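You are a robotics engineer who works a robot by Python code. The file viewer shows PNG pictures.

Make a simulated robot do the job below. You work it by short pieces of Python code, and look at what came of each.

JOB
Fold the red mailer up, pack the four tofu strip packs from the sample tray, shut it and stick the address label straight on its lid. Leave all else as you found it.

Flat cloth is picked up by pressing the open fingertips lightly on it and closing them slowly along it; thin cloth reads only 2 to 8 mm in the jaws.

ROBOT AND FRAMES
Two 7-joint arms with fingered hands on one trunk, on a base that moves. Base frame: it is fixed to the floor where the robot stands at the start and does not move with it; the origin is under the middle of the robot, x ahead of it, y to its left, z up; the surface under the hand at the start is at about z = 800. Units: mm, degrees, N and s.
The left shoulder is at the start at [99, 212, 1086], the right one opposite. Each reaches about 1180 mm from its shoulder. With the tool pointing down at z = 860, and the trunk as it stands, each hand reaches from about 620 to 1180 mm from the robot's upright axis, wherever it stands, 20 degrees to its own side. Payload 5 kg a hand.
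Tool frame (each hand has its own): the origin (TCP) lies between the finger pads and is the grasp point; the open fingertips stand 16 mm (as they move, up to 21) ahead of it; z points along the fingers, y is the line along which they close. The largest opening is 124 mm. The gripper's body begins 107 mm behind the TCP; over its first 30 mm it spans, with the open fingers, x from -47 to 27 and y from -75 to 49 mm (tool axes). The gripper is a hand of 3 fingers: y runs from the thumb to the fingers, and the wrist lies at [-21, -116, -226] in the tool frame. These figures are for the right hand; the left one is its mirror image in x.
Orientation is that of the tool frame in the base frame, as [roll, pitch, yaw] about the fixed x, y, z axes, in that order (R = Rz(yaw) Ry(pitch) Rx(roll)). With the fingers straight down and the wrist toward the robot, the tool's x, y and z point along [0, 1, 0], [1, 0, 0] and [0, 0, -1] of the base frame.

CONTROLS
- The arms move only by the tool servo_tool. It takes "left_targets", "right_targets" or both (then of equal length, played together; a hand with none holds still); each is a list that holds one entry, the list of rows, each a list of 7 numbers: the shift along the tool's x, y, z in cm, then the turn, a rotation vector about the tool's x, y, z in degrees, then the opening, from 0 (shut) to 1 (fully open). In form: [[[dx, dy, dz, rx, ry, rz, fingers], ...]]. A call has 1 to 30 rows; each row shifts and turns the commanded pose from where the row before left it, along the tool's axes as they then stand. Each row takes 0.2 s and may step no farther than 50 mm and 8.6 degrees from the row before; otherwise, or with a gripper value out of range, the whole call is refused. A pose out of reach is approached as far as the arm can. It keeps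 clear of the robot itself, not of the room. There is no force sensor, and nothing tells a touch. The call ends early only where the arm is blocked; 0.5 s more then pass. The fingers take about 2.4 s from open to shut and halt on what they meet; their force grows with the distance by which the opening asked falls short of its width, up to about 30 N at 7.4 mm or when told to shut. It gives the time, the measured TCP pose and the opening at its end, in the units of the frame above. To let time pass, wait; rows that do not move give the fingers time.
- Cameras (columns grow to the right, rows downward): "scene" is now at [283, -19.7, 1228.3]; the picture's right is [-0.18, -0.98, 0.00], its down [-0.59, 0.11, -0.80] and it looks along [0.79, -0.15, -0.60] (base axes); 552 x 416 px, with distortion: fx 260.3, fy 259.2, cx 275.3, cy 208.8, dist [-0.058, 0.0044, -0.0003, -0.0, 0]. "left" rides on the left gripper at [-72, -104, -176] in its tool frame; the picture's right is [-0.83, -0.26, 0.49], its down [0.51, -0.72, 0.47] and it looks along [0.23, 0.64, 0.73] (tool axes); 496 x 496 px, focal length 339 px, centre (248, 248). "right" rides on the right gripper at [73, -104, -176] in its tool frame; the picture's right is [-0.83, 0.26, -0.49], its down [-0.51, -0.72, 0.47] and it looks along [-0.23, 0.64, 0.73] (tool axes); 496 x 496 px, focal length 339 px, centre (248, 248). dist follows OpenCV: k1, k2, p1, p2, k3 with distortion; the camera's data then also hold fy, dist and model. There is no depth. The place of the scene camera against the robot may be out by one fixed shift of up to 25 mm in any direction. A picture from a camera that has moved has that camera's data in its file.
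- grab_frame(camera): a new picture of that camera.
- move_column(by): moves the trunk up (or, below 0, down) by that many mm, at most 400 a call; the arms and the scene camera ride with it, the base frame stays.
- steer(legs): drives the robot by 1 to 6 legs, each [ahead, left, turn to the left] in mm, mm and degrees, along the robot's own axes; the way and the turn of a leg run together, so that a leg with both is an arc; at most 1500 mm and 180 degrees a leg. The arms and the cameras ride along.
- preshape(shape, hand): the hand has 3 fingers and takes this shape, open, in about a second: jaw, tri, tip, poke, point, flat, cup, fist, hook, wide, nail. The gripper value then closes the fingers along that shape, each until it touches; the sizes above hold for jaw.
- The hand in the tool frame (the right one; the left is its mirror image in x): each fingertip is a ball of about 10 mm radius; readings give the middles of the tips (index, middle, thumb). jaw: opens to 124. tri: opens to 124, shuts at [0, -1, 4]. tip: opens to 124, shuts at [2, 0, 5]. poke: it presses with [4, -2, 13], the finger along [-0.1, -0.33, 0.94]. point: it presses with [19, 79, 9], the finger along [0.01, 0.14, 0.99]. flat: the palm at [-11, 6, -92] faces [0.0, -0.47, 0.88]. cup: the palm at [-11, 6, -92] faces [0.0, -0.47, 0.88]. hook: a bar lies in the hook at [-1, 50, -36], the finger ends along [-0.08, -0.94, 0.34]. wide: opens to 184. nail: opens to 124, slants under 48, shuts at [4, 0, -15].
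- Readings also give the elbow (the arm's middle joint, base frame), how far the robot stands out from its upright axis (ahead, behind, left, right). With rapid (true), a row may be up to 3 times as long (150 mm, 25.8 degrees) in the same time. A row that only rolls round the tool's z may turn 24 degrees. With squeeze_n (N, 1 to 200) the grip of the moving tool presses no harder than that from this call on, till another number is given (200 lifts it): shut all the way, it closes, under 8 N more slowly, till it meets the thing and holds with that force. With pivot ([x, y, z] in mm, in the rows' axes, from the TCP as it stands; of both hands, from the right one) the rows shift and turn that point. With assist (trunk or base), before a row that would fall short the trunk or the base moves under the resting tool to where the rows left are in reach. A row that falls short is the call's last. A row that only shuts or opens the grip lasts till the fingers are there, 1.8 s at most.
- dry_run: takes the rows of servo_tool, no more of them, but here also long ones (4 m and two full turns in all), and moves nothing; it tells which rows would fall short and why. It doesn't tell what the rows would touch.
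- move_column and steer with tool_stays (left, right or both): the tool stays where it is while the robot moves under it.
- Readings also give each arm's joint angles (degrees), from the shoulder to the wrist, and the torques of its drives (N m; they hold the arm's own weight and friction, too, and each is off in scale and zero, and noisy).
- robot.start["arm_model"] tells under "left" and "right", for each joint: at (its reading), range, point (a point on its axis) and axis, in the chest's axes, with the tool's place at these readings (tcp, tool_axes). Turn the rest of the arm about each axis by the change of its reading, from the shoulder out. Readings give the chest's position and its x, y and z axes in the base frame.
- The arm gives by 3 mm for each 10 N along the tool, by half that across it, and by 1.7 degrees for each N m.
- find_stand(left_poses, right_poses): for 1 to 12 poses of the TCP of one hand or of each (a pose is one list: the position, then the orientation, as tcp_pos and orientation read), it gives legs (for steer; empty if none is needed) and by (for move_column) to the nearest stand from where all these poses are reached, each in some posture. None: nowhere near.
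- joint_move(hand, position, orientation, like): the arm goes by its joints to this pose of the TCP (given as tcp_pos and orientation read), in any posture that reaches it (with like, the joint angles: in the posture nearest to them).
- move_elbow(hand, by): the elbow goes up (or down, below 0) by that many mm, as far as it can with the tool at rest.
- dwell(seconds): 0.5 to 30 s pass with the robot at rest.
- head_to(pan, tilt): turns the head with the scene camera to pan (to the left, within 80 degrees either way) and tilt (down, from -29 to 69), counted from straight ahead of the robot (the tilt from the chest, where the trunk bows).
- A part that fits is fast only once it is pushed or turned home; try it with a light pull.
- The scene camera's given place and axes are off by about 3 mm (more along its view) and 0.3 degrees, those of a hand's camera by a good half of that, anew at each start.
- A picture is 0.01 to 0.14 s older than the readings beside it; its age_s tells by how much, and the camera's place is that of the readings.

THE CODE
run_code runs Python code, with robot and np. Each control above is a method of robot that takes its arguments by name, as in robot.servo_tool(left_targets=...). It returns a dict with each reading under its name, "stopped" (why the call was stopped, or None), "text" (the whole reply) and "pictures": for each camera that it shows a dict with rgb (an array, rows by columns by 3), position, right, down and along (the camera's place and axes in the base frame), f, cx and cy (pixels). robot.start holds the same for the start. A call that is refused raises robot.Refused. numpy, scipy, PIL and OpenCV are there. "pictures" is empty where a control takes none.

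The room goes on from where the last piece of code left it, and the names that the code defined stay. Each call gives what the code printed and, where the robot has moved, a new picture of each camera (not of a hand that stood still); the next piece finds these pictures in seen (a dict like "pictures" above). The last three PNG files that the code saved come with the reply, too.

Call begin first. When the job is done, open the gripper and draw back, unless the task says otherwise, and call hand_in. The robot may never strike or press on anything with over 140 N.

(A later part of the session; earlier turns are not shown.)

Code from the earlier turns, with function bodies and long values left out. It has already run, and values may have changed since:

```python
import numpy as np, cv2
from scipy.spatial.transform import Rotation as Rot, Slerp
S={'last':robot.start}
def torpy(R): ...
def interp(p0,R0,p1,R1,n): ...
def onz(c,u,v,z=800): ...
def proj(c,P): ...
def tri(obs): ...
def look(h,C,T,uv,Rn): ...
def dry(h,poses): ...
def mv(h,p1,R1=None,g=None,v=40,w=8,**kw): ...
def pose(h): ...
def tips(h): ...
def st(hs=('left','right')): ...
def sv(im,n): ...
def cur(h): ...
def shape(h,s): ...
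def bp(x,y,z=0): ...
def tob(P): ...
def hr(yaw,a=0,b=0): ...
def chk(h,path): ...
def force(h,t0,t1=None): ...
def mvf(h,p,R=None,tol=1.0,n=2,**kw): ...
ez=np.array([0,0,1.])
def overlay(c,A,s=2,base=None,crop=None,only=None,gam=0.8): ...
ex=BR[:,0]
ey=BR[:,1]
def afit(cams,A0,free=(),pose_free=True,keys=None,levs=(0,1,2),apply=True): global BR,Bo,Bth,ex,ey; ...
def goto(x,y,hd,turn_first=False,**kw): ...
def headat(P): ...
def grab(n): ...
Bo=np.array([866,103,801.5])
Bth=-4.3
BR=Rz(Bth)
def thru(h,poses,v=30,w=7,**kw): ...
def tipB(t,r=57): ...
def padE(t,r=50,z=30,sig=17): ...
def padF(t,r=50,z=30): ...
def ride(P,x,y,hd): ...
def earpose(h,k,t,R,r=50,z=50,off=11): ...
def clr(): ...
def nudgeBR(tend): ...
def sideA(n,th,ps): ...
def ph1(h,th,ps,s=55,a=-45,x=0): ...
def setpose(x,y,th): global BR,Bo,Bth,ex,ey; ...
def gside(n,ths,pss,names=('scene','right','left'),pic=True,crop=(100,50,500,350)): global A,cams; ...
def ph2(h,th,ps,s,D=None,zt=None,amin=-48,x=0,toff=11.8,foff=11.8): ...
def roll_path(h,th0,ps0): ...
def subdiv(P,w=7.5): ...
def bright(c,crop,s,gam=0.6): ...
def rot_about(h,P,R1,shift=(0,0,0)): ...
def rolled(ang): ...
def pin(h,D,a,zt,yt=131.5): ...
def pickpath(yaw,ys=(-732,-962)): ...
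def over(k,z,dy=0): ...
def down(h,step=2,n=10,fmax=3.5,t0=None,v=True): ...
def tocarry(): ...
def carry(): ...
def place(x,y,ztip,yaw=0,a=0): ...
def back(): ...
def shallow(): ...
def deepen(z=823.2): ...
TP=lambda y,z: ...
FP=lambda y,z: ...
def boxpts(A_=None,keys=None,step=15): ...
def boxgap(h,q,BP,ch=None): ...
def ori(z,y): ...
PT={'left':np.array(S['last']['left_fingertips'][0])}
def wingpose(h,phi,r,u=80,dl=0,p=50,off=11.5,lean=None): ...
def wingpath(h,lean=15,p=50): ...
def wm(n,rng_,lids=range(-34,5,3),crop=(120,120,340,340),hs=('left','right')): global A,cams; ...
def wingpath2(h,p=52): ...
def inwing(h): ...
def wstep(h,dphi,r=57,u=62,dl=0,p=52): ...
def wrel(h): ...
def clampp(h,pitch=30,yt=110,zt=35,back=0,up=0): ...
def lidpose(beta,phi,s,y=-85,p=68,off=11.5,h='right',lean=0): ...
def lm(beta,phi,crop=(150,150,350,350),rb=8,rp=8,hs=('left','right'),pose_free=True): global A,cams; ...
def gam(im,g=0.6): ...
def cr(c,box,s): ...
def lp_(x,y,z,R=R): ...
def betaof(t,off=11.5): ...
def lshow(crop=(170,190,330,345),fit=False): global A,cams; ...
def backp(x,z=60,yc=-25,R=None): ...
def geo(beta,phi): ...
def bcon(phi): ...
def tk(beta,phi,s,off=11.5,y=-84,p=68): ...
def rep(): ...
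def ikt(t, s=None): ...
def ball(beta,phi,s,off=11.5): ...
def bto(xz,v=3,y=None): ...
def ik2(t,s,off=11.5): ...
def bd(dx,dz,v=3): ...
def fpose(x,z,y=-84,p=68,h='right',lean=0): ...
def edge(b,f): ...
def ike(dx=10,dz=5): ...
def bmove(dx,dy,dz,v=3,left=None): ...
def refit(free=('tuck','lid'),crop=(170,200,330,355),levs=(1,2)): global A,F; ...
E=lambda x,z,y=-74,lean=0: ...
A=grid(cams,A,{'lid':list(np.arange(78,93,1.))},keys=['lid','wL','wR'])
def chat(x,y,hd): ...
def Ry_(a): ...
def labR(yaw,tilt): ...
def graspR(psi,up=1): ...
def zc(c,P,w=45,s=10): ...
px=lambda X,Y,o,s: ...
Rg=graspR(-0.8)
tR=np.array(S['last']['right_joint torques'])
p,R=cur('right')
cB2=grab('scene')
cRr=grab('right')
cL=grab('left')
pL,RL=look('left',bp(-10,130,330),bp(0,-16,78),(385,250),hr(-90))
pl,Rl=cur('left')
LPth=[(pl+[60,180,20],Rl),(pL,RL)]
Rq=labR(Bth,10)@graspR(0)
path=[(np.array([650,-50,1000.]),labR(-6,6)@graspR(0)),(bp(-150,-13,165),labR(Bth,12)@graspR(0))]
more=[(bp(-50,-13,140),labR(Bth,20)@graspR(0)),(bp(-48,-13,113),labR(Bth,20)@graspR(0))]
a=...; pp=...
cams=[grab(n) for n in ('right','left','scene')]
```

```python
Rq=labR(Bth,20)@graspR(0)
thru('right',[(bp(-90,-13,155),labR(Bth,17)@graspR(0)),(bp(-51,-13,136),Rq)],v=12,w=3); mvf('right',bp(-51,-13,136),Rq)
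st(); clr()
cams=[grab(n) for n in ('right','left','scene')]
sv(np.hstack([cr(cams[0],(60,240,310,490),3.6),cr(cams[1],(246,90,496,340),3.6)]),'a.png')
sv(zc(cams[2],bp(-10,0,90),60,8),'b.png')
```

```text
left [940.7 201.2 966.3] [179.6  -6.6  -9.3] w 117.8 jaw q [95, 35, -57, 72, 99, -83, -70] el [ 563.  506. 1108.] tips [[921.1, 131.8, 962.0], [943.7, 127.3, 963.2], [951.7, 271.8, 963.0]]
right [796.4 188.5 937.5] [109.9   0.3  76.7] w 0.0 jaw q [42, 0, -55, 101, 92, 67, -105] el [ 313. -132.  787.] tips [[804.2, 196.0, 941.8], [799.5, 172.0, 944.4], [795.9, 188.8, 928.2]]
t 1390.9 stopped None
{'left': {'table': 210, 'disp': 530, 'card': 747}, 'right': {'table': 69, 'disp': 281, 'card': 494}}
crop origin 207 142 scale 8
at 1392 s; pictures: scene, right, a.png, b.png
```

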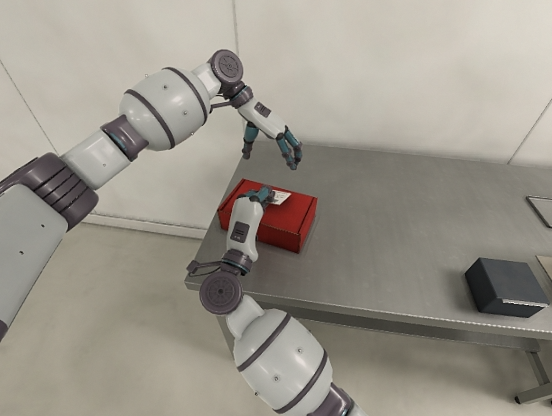

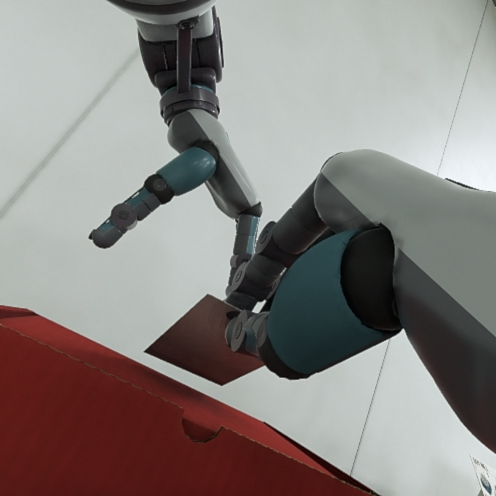

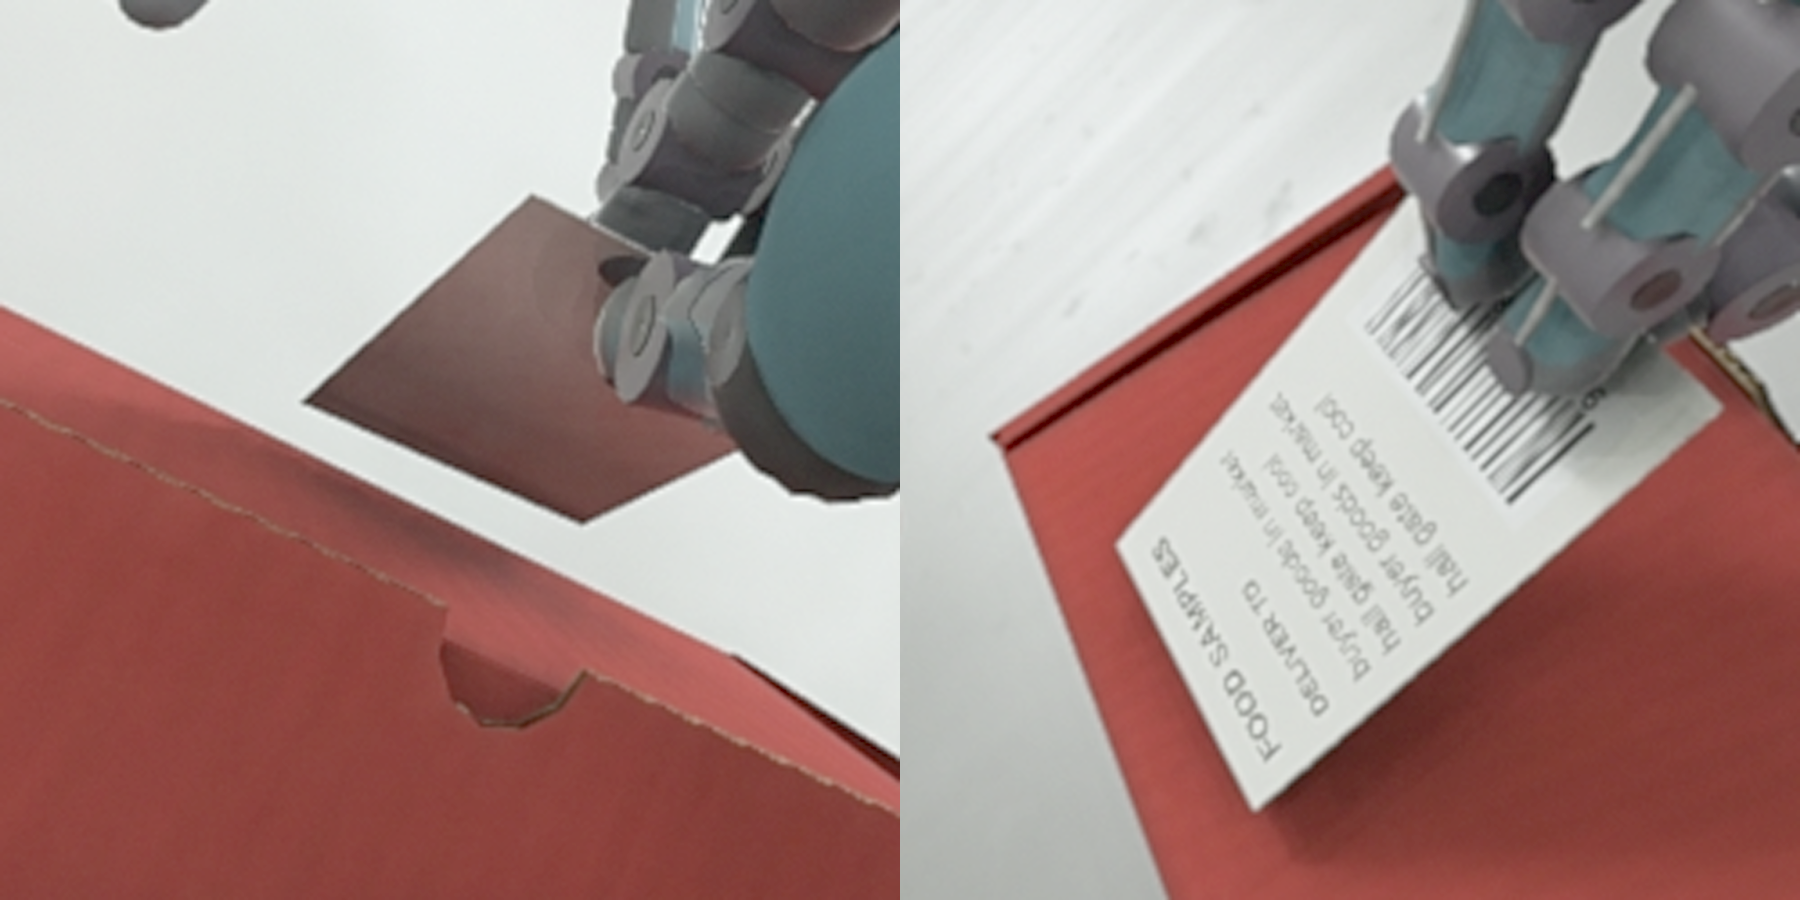

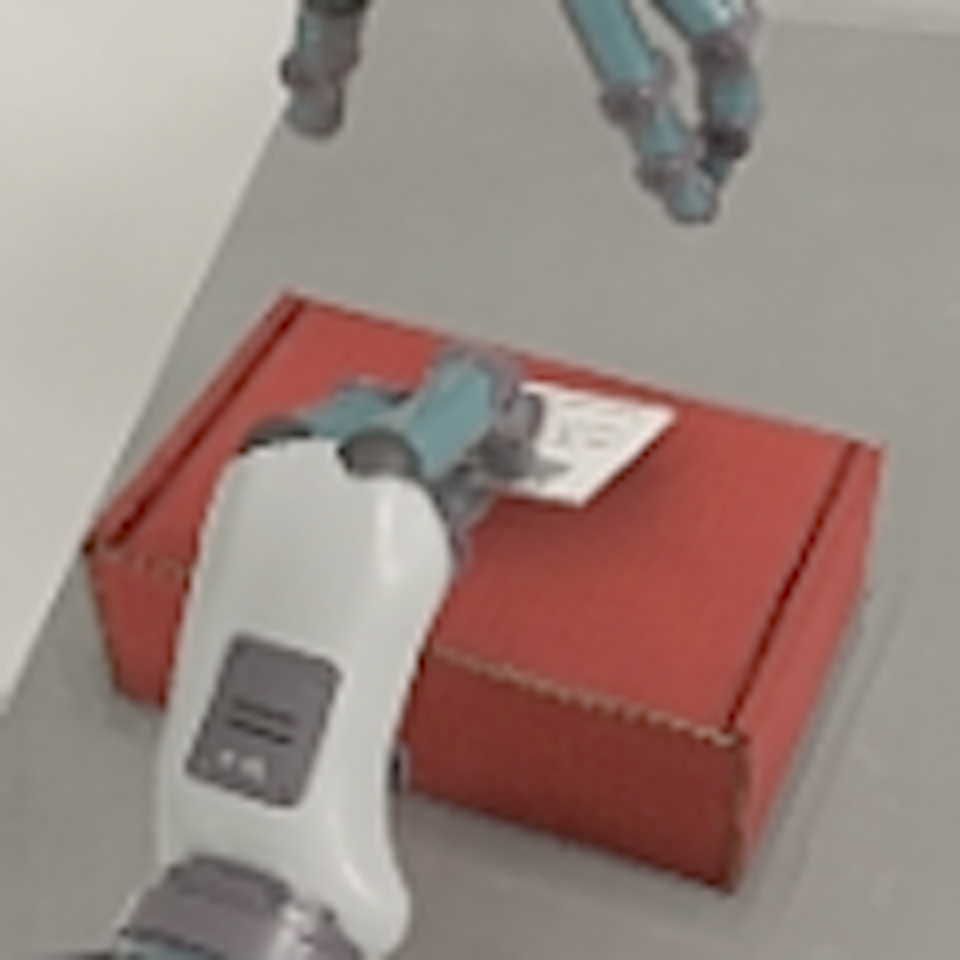

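```python
cr_,cl_,cs_=cams
oR=lambda X,Y:(cr_,*px(X,Y,(60,240),3.6)); oL=lambda X,Y:(cl_,*px(X-900,Y,(246,90),3.6)); oS=lambda X,Y:(cs_,*px(X,Y,(207,142),8))
OBS={'NL':[oR(532,194),oL(1723,408)],'FL':[oR(302,402),oL(1256,811)],'FR':[oR(584,523),oL(1115,543),oS(678,408)],'NR':[oS(585,506)]}
print('box before',Bo,Bth)
A['lid']=91; A=afit(cams,A,[],levs=(1,2))
for k,o in OBS.items():
    if len(o)>1: P,e=tri(o); print(k,tob(P).round(1),np.round(e,1))
from scipy.optimize import least_squares
LCn={'NL':(-1,1),'FL':(1,1),'FR':(1,-1),'NR':(-1,-1)}
def labfit(OBS,x0,Ln=116,Wd=76,freesize=False):
    def corners(x):
        R=Rot.from_euler('xyz',x[3:6],degrees=True).as_matrix(); L_,W_=(x[6],x[7]) if freesize else (Ln,Wd)
        return {k:bp(*(x[:3]+R@[a*L_/2,b*W_/2,0])) for k,(a,b) in LCn.items()}
    def res(x):
        C=corners(x); return np.concatenate([(proj(c,C[k])[0]-[u,v]) for k,o in OBS.items() for c,u,v in o])
    r=least_squares(res,np.r_[x0,[Ln,Wd]] if freesize else x0)
    print('centre',r.x[:3].round(1),'roll,pitch,yaw',r.x[3:6].round(1),r.x[6:].round(1),'res',np.abs(r.fun).max().round(1))
    return r.x,corners(r.x)
x,Cn=labfit(OBS,[0,-16,118,0,20,0],freesize=True)
x,Cn=labfit(OBS,[0,-16,118,0,20,0]); print({k:tob(v).round(1).tolist() for k,v in Cn.items()})
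sv(overlay(cl_,A,3,only=['lid','F','L','R','sL','sR'],crop=(246,90,496,496)),'a.png')
sv(overlay(cs_,A,8,only=['lid','F','L','R','sL','sR'],crop=(207,142,327,262)),'b.png')
sv(overlay(cr_,A,2.5,only=['lid','F','L','R','sL','sR'],crop=(0,250,400,496)),'c.png')
```

```text
box before [849.45 190.   801.5 ] -12.980000000000002
shift [0.7 0.  0.1] {} score 1462
Bo [850.2 190.  801.5] -12.9
NL [-56.6  21.1 135.2] [0.1 0.1]
FL [47.4 24.8 88.8] [0.4 0.4]
FR [ 50.5 -50.4  92.1] [0.2 1.7 1.7]
centre [ -2.5 -15.  113.6] roll,pitch,yaw [-2.6 23.8  2. ] [114.  76.] res 1.2
centre [ -2.3 -15.1 113.5] roll,pitch,yaw [-2.9 23.9  1.7] [] res 1.7
{'NL': [-57.2, 21.2, 135.3], 'FL': [48.8, 24.3, 88.3], 'FR': [52.6, -51.5, 91.7], 'NR': [-53.4, -54.6, 138.7]}
at 1392 s; pictures: a.png, b.png, c.png
```

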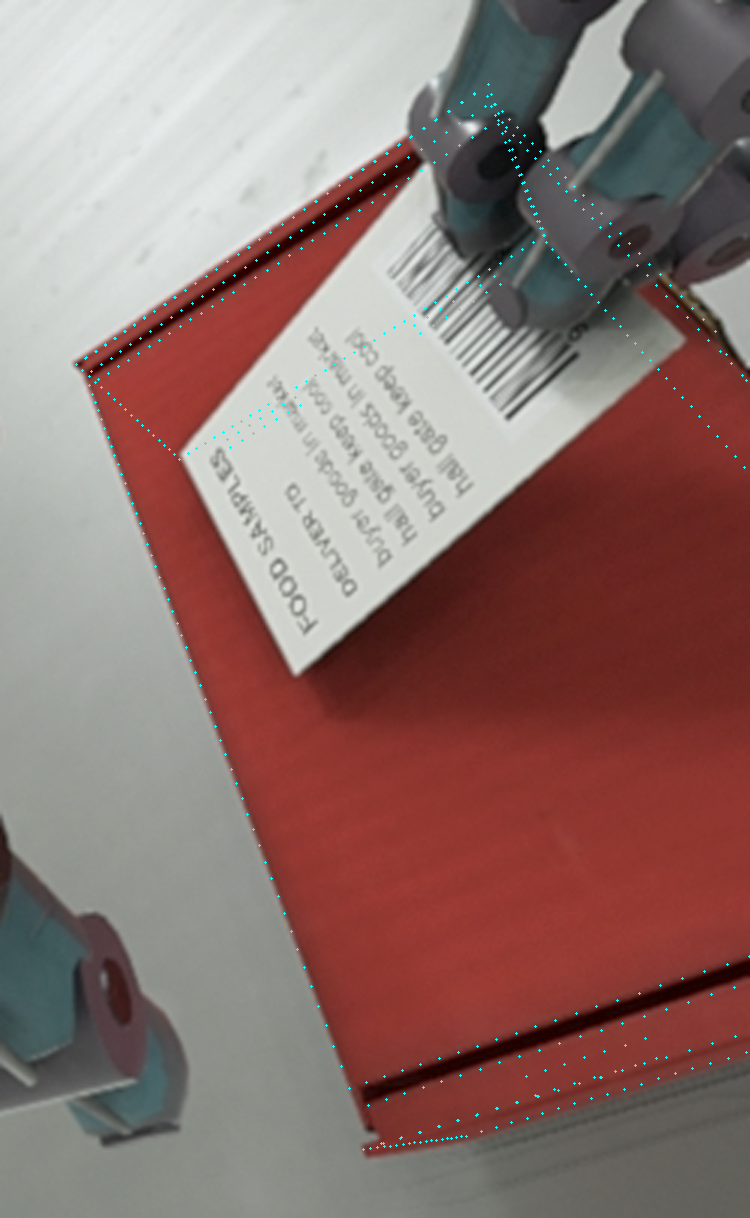

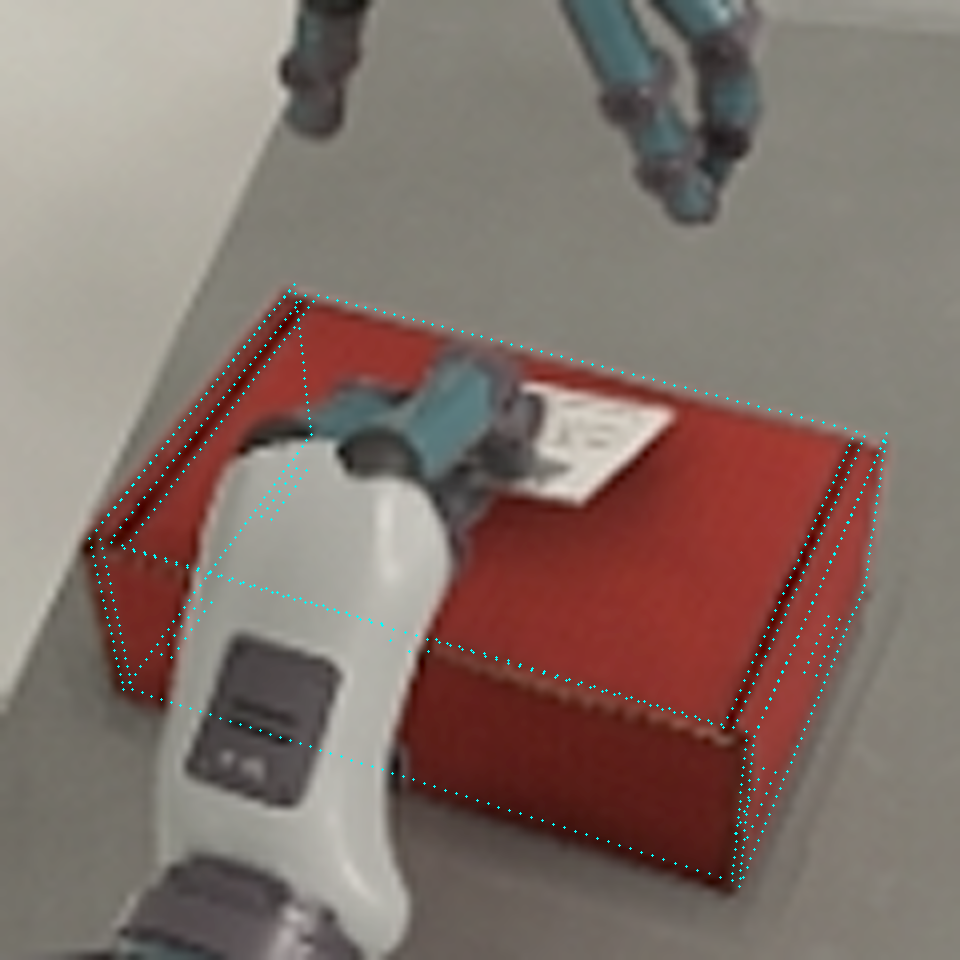

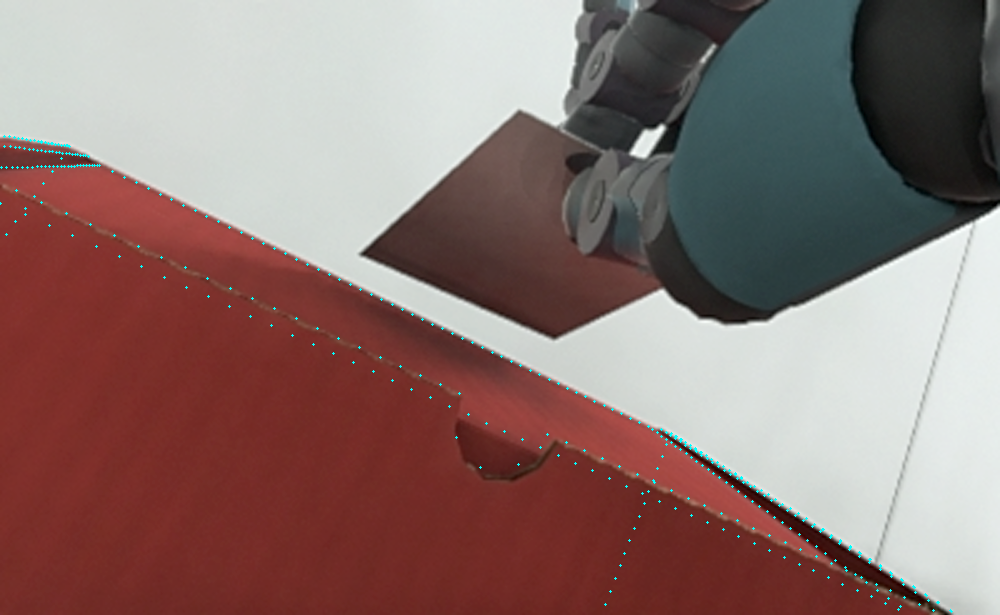

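```python
setpose(849.8,190.2,-12.9)
x,Cn=labfit(OBS,[0,-16,118,0,20,0],Ln=114)
def inhand(x):
    p,R=pose('right'); Rl=BR@Rot.from_euler('xyz',x[3:6],degrees=True).as_matrix(); return R.T@(bp(*x[:3])-p),R.T@Rl
IH=inhand(x); print(IH[0].round(1))
def labpose(xf,y,zf,tilt):
    Rl=BR@Ry_(tilt); c=bp(xf,y,zf)-Rl[:,0]*57; R=Rl@IH[1].T; return c-R@IH[0],R
p,R=labpose(59,-16,86,21); print(tob(p).round(1),torpy(R).round(1))
chk('right',[(p,R),labpose(59,-16,78,21)])
mvf('right',p,R,v=4,w=1.5,tol=0.8); st(['right'])
cams=[grab(n) for n in ('right','left','scene')]
sv(np.hstack([cr(cams[0],(60,240,310,490),3.6),cr(cams[1],(246,90,496,340),3.6)]),'a.png')
sv(cr(cams[2],(207,142,327,262),8),'b.png')
```

```text
centre [ -2.1 -15.1 113.6] roll,pitch,yaw [-2.6 23.8  2.1] [] res 1.2
[-1.1 -4.2 54.2]
[-44.6 -12.7 126.5] [107.2  -2.2  73.7]
right err 0.1 {'table': 43, 'disp': 283, 'card': 499} gap 167 [42, -1, -56, 96, 87, 71, -98]
right [803.3 187.6 927.8] [106.9  -2.2  73.5] w 0.0 jaw q [43, -1, -55, 96, 87, 71, -98] el [ 319. -125.  794.] tips [[810.4, 193.1, 933.2], [804.9, 169.9, 933.2], [804.0, 187.2, 919.0]]
t 1394.8 stopped None
at 1395 s; pictures: scene, right, a.png, b.png
```

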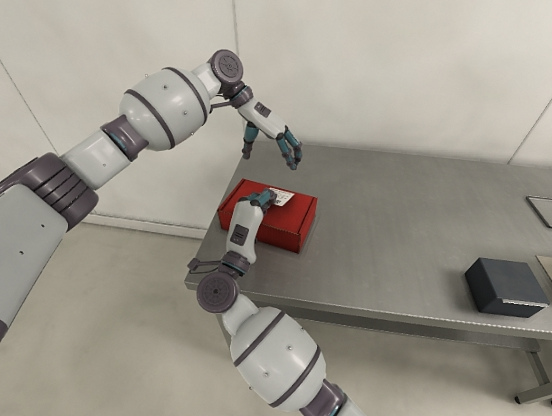

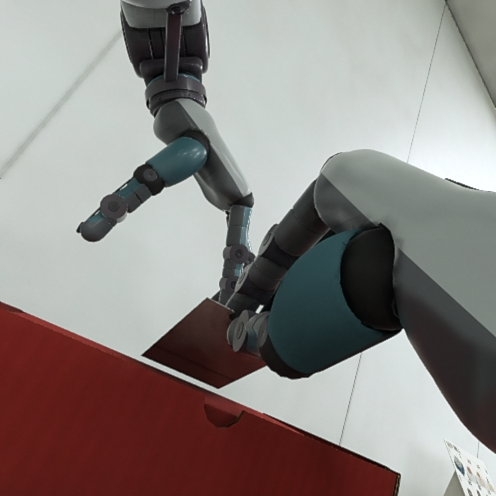

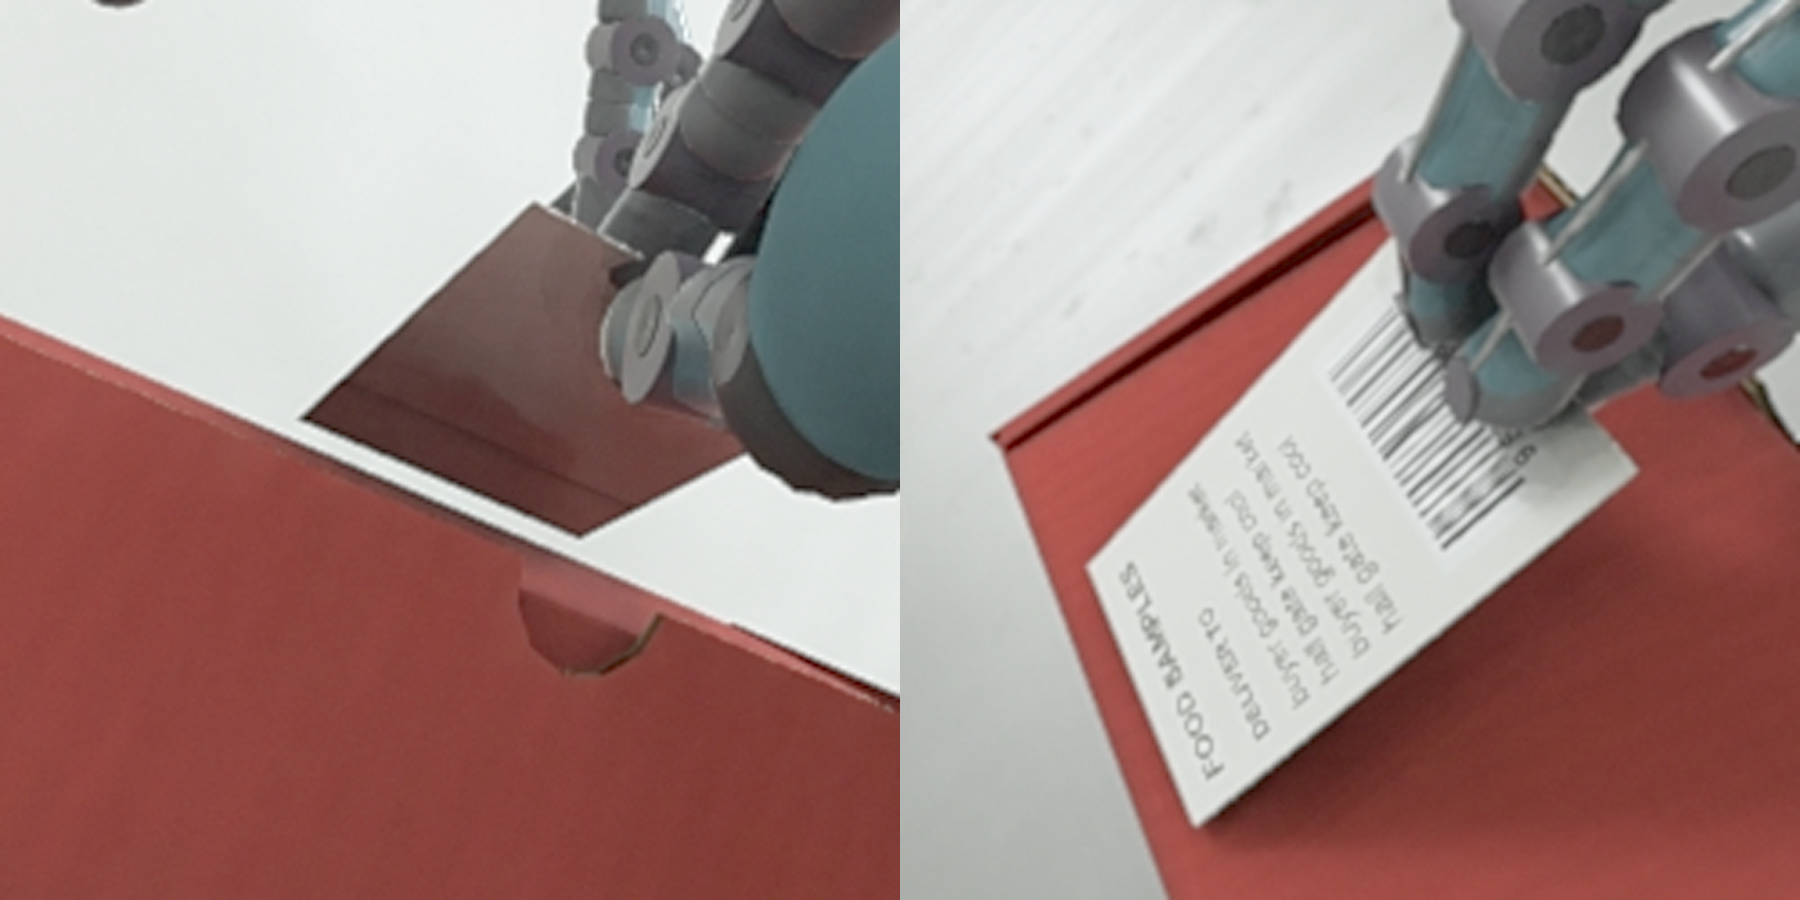

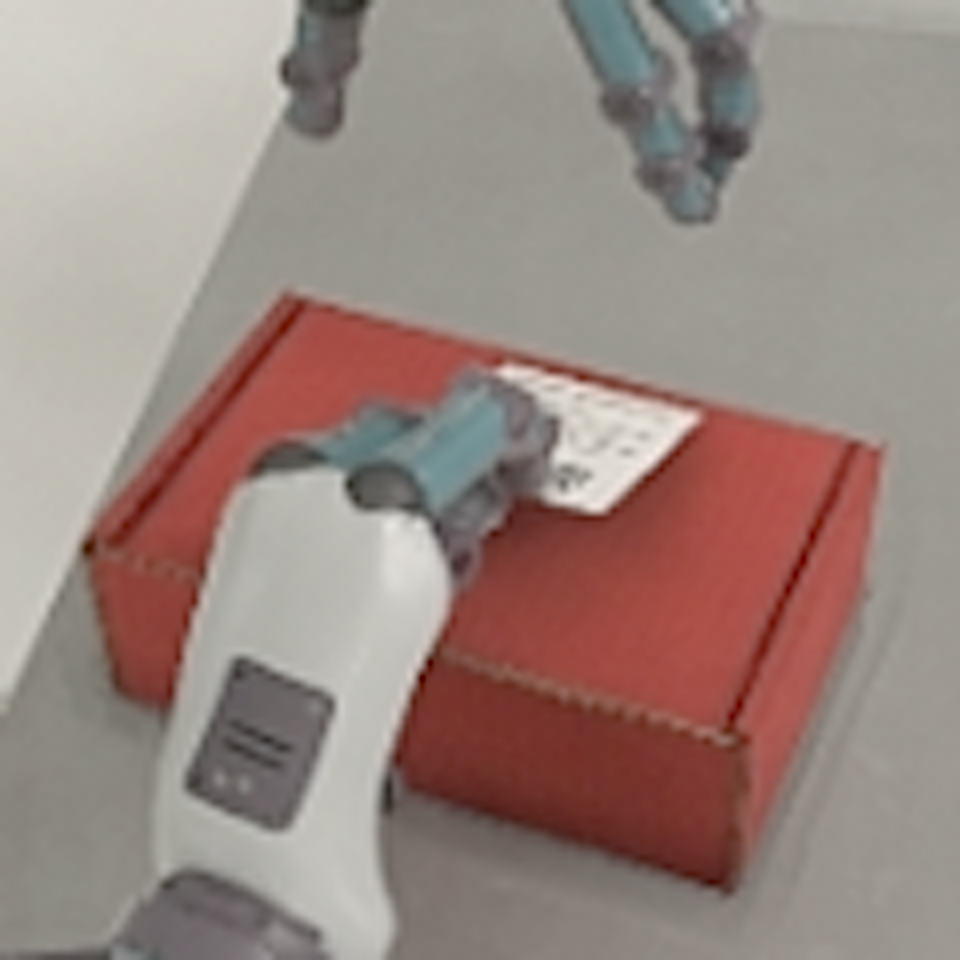

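```python
cr_,cl_,cs_=cams
OBS={'NL':[oR(536,201),oL(1640,469)],'FL':[oR(299,419),oL(1196,828),oS(503,364)],'FR':[oR(581,538),oL(1086,568),oS(702,411)],'NR':[oS(607,515)]}
for k,o in OBS.items():
    if len(o)>1: P,e=tri(o[:2]); print(k,tob(P).round(1),np.round(e,1))
x,Cn=labfit(OBS,[0,-16,108,0,20,0],Ln=114); print({k:tob(v).round(1).tolist() for k,v in Cn.items()})
IH=inhand(x); print(IH[0].round(1))
# lid edges seen by the same left camera
for nm,uv in (('back right',px(1003-900,452,(246,90),3.6)),('back mid',px(1169-900,898,(246,90),3.6))): print(nm,tob(onz(cl_,*uv,801.5+79)).round(1))
R=ori(-ey*np.cos(np.radians(85))-ez*np.sin(np.radians(85)),ez)
def lpt(x,y,z,p=85,lean=0):
    p_=np.radians(p); U=ex*np.sin(np.radians(lean))+ez*np.cos(np.radians(lean)); R=ori(-ey*np.cos(p_)-U*np.sin(p_),-ey*np.sin(p_)+U*np.cos(p_))
    return bp(x,y,z)-R@PT['left'],R
print(torpy(lpt(52,-14,100)[1]).round(),torpy(cur('left')[1]).round())
chk('left',[lpt(75,-14,150),lpt(53,-14,110),lpt(53,-14,88)])
```

```text
NL [-44.   18.9 126.7] [0.1 0.1]
FL [62.2 18.9 82.5] [1. 1.]
FR [ 63.3 -57.3  83.1] [0.6 0.6]
centre [  9.2 -18.9 104.9] roll,pitch,yaw [-0.3 22.4  0.3] [] res 1.4
{'NL': [-43.8, 18.7, 126.5], 'FL': [61.6, 19.4, 83.0], 'FR': [62.1, -56.6, 83.4], 'NR': [-43.2, -57.2, 126.8]}
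[-3.5 -4.6 58. ]
back right [  75.1 -112.2   79. ]
back mid [75.  30.1 79. ]
[175.   0. -13.] [179.  -6.  -9.]
left err 0.0 {'table': 123, 'disp': 555, 'card': 786} gap 156 [91, 33, -57, 60, 104, -88, -82]
at 1395 s; pictures: none, as the robot has not moved
```

```python
p,R=cur('right')
mv('right',p+BR@np.array([-4,2.5,-5.]),R,v=4)
c1=grab('left')
shape('left','point')
thru('left',[lpt(70,-14,135),lpt(53,-14,104)],v=25); 
mvf('left',*lpt(53,-14,101),v=5,n=1)
print(tob(tips('left')).round(1),tob(tips('right')).round(1))
cams=[grab(n) for n in ('right','left','scene')]
sv(np.hstack([cr(cams[0],(60,240,310,490),3.6),cr(c1,(246,90,496,340),3.6)]),'a.png')
sv(np.hstack([cr(cams[2],(207,142,327,262),7.5),cr(cams[1],(0,0,496,496),900/496)]),'b.png')
```

```text
[[ 53.   -7.5  96.3]
 [ 85.   80.2 161.2]
 [ 48.2  31.5 128.9]] [[-40.7  -3.2 124.8]
 [-42.5 -27.9 127.8]
 [-47.5 -10.9 112.6]]
at 1402 s; pictures: scene, right, left, a.png, b.png
```

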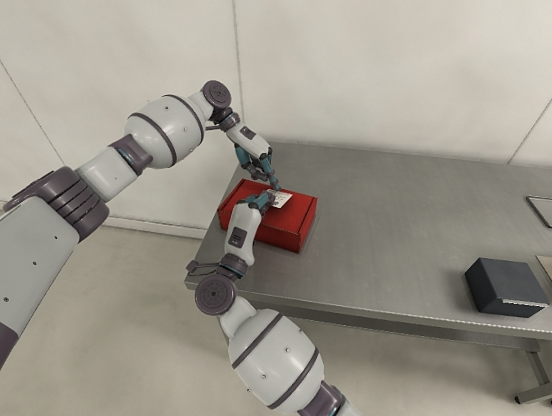

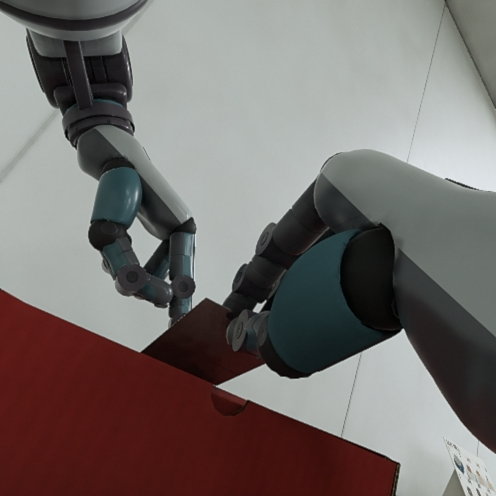

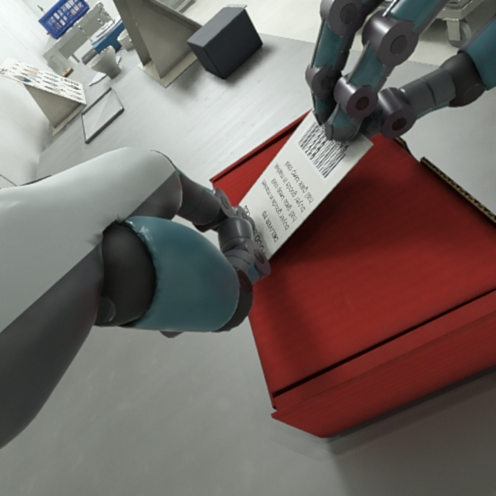

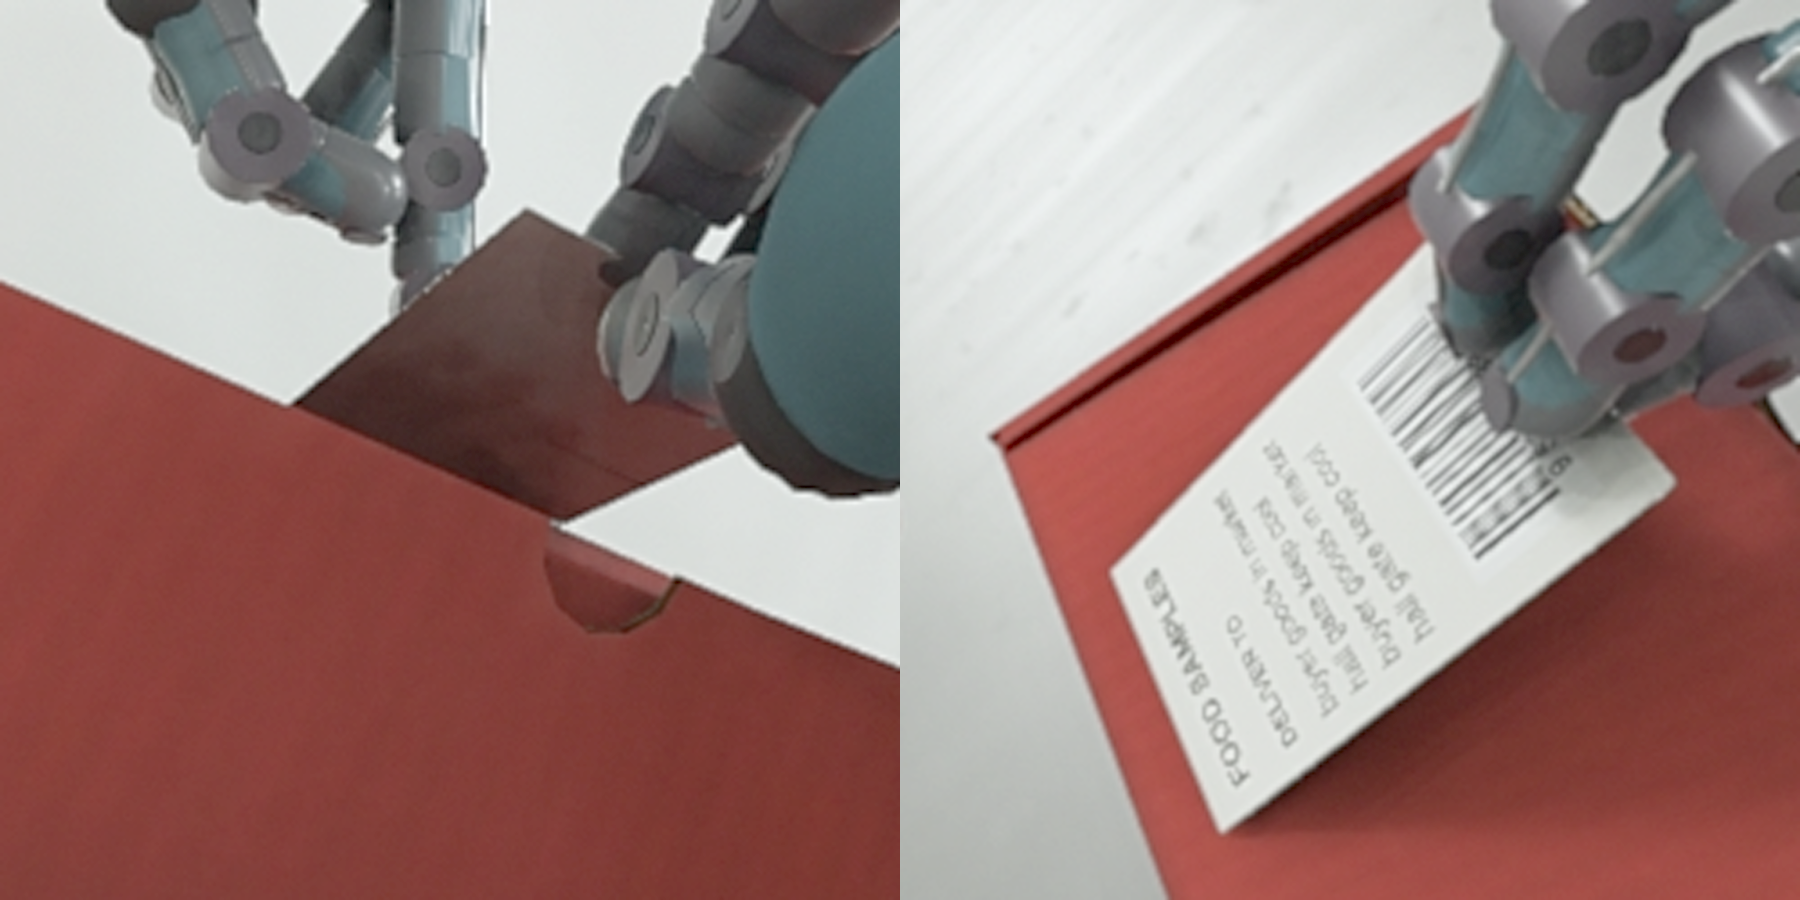

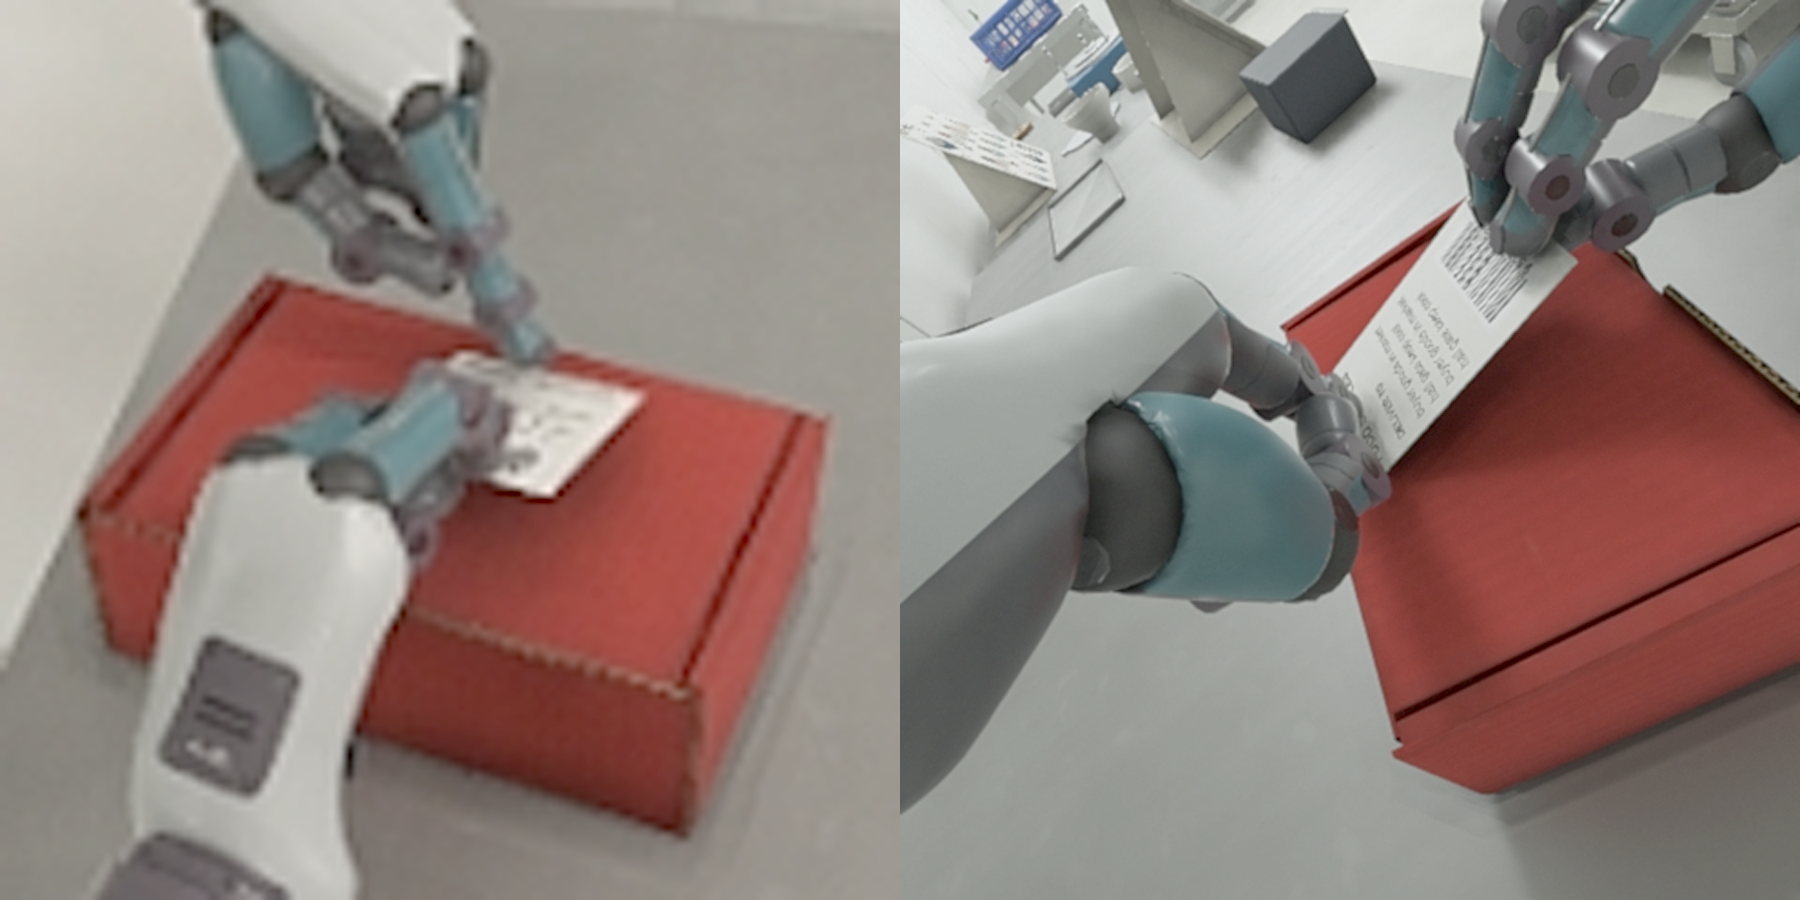

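```python
cr_,cl_,cs_=cams
oS=lambda X,Y:(cs_,*px(X,Y,(207,142),7.5)); oL2=lambda X,Y:(cl_,*px(X-900,Y,(0,0),900/496)); o1=lambda X,Y:(c1,*px(X-900,Y,(246,90),3.6))
print('c1 only'); labfit({'FR':[o1(1110,572)],'FL':[o1(1223,834)],'NL':[o1(1677,482)],'NR':[oS(554,497)]},[0,-16,100,0,20,0],Ln=114)
print([tob(onz(c1,*o1(*q)[1:],801.5+79.5)).round(1) for q in ((1110,572),(1223,834))])
OBS={'NL':[oR(525,207),oL2(1579,263)],'FL':[oS(452,352),oL2(1391,472)],'FR':[oR(563,521),oS(645,394)],'NR':[oS(554,497)]}
x,Cn=labfit(OBS,[0,-16,100,0,20,0],Ln=114); print({k:tob(v).round(1).tolist() for k,v in Cn.items()})
print(inhand(x)[0].round(1),S['last']['left_fingertips'],S['last']['right_fingertips'])
```

```text
c1 only
centre [  5.5 -16.5  99.8] roll,pitch,yaw [-0.3 21.3  0.6] [] res 0.5
[array([ 59. , -54.2,  79.5]), array([57.9, 22.7, 79.5])]
centre [  4.  -14.8 101.5] roll,pitch,yaw [-6.7 24.4 -0.1] [] res 10.2
{'NL': [-49.7, 23.0, 121.1], 'FL': [54.1, 22.8, 73.9], 'FR': [57.6, -52.7, 82.0], 'NR': [-46.2, -52.5, 129.1]}
[-1.2 -3.7 55.1] [[-18.3, 72.4, 3.7], [13.8, -9.1, -68.8], [-23.0, 36.5, -32.3]] [[8.3, 5.0, 5.0], [-16.3, 8.7, 3.7], [-0.2, -8.2, 2.5]]
at 1402 s; pictures: none, as the robot has not moved
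```

```python
OBS['FL']=[oS(452,352)]
x,Cn=labfit(OBS,[0,-16,100,0,20,0],Ln=114); print({k:tob(v).round(1).tolist() for k,v in Cn.items()})
t=tob(tips('left')[0]); mv('left',cur('left')[0]+BR@np.array([55-t[0],-13-t[1],0]),v=4)
tL=np.array(S['last']['left_joint torques']); tR=np.array(S['last']['right_joint torques'])
for i in range(7):
    mv('left',cur('left')[0]-ez*(3 if i==0 else 1.5),v=3)
    f=force('left',tL); print(tob(tips('left')[0]).round(1),(f@BR).round(1),tob(cur('left')[0]-pose('left')[0]+Bo).round(1))
    if f[2]>5.5 or tob(tips('left')[0])[2]<89.5: break
cams=[grab(n) for n in ('right','left','scene')]
sv(np.hstack([cr(cams[0],(60,240,310,490),3.6),cr(cams[1],(200,80,450,330),3.6)]),'a.png')
sv(cr(cams[2],(207,142,327,262),7.5),'b.png')
```

```text
centre [  7.1 -12.8 101. ] roll,pitch,yaw [-0.  20.6  1.9] [] res 1.4
{'NL': [-47.5, 23.4, 121.0], 'FL': [59.2, 26.9, 81.0], 'FR': [61.7, -49.0, 81.0], 'NR': [-45.0, -52.5, 121.1]}
[ 53.6 -12.4  92.3] [ 0.1 -0.3  0.2] [ 0.9 -0.4  1.2]
[ 53.  -12.9  91. ] [ 0.  -0.4 -0.5] [1.6 0.1 1. ]
[ 54.3 -13.2  91.2] [ 0.1 -0.3 -0.1] [ 0.3  0.4 -0.7]
[ 54.4 -12.7  90.2] [ 0.8 -0.2  0.5] [ 0.3 -0.1 -1. ]
[ 53.9 -17.5  93.8] [-0.5 -0.9 -0.8] [-0.  -0.8 -0.4]
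[ 53.9 -17.   91.2] [ 0.3  0.  -0.3] [ 0.  -1.3  0.7]
[ 54.4 -18.1  91.8] [ 1.2 -0.5  2.7] [-0.3 -0.2 -1.1]
at 1407 s; pictures: scene, left, a.png, b.png
```

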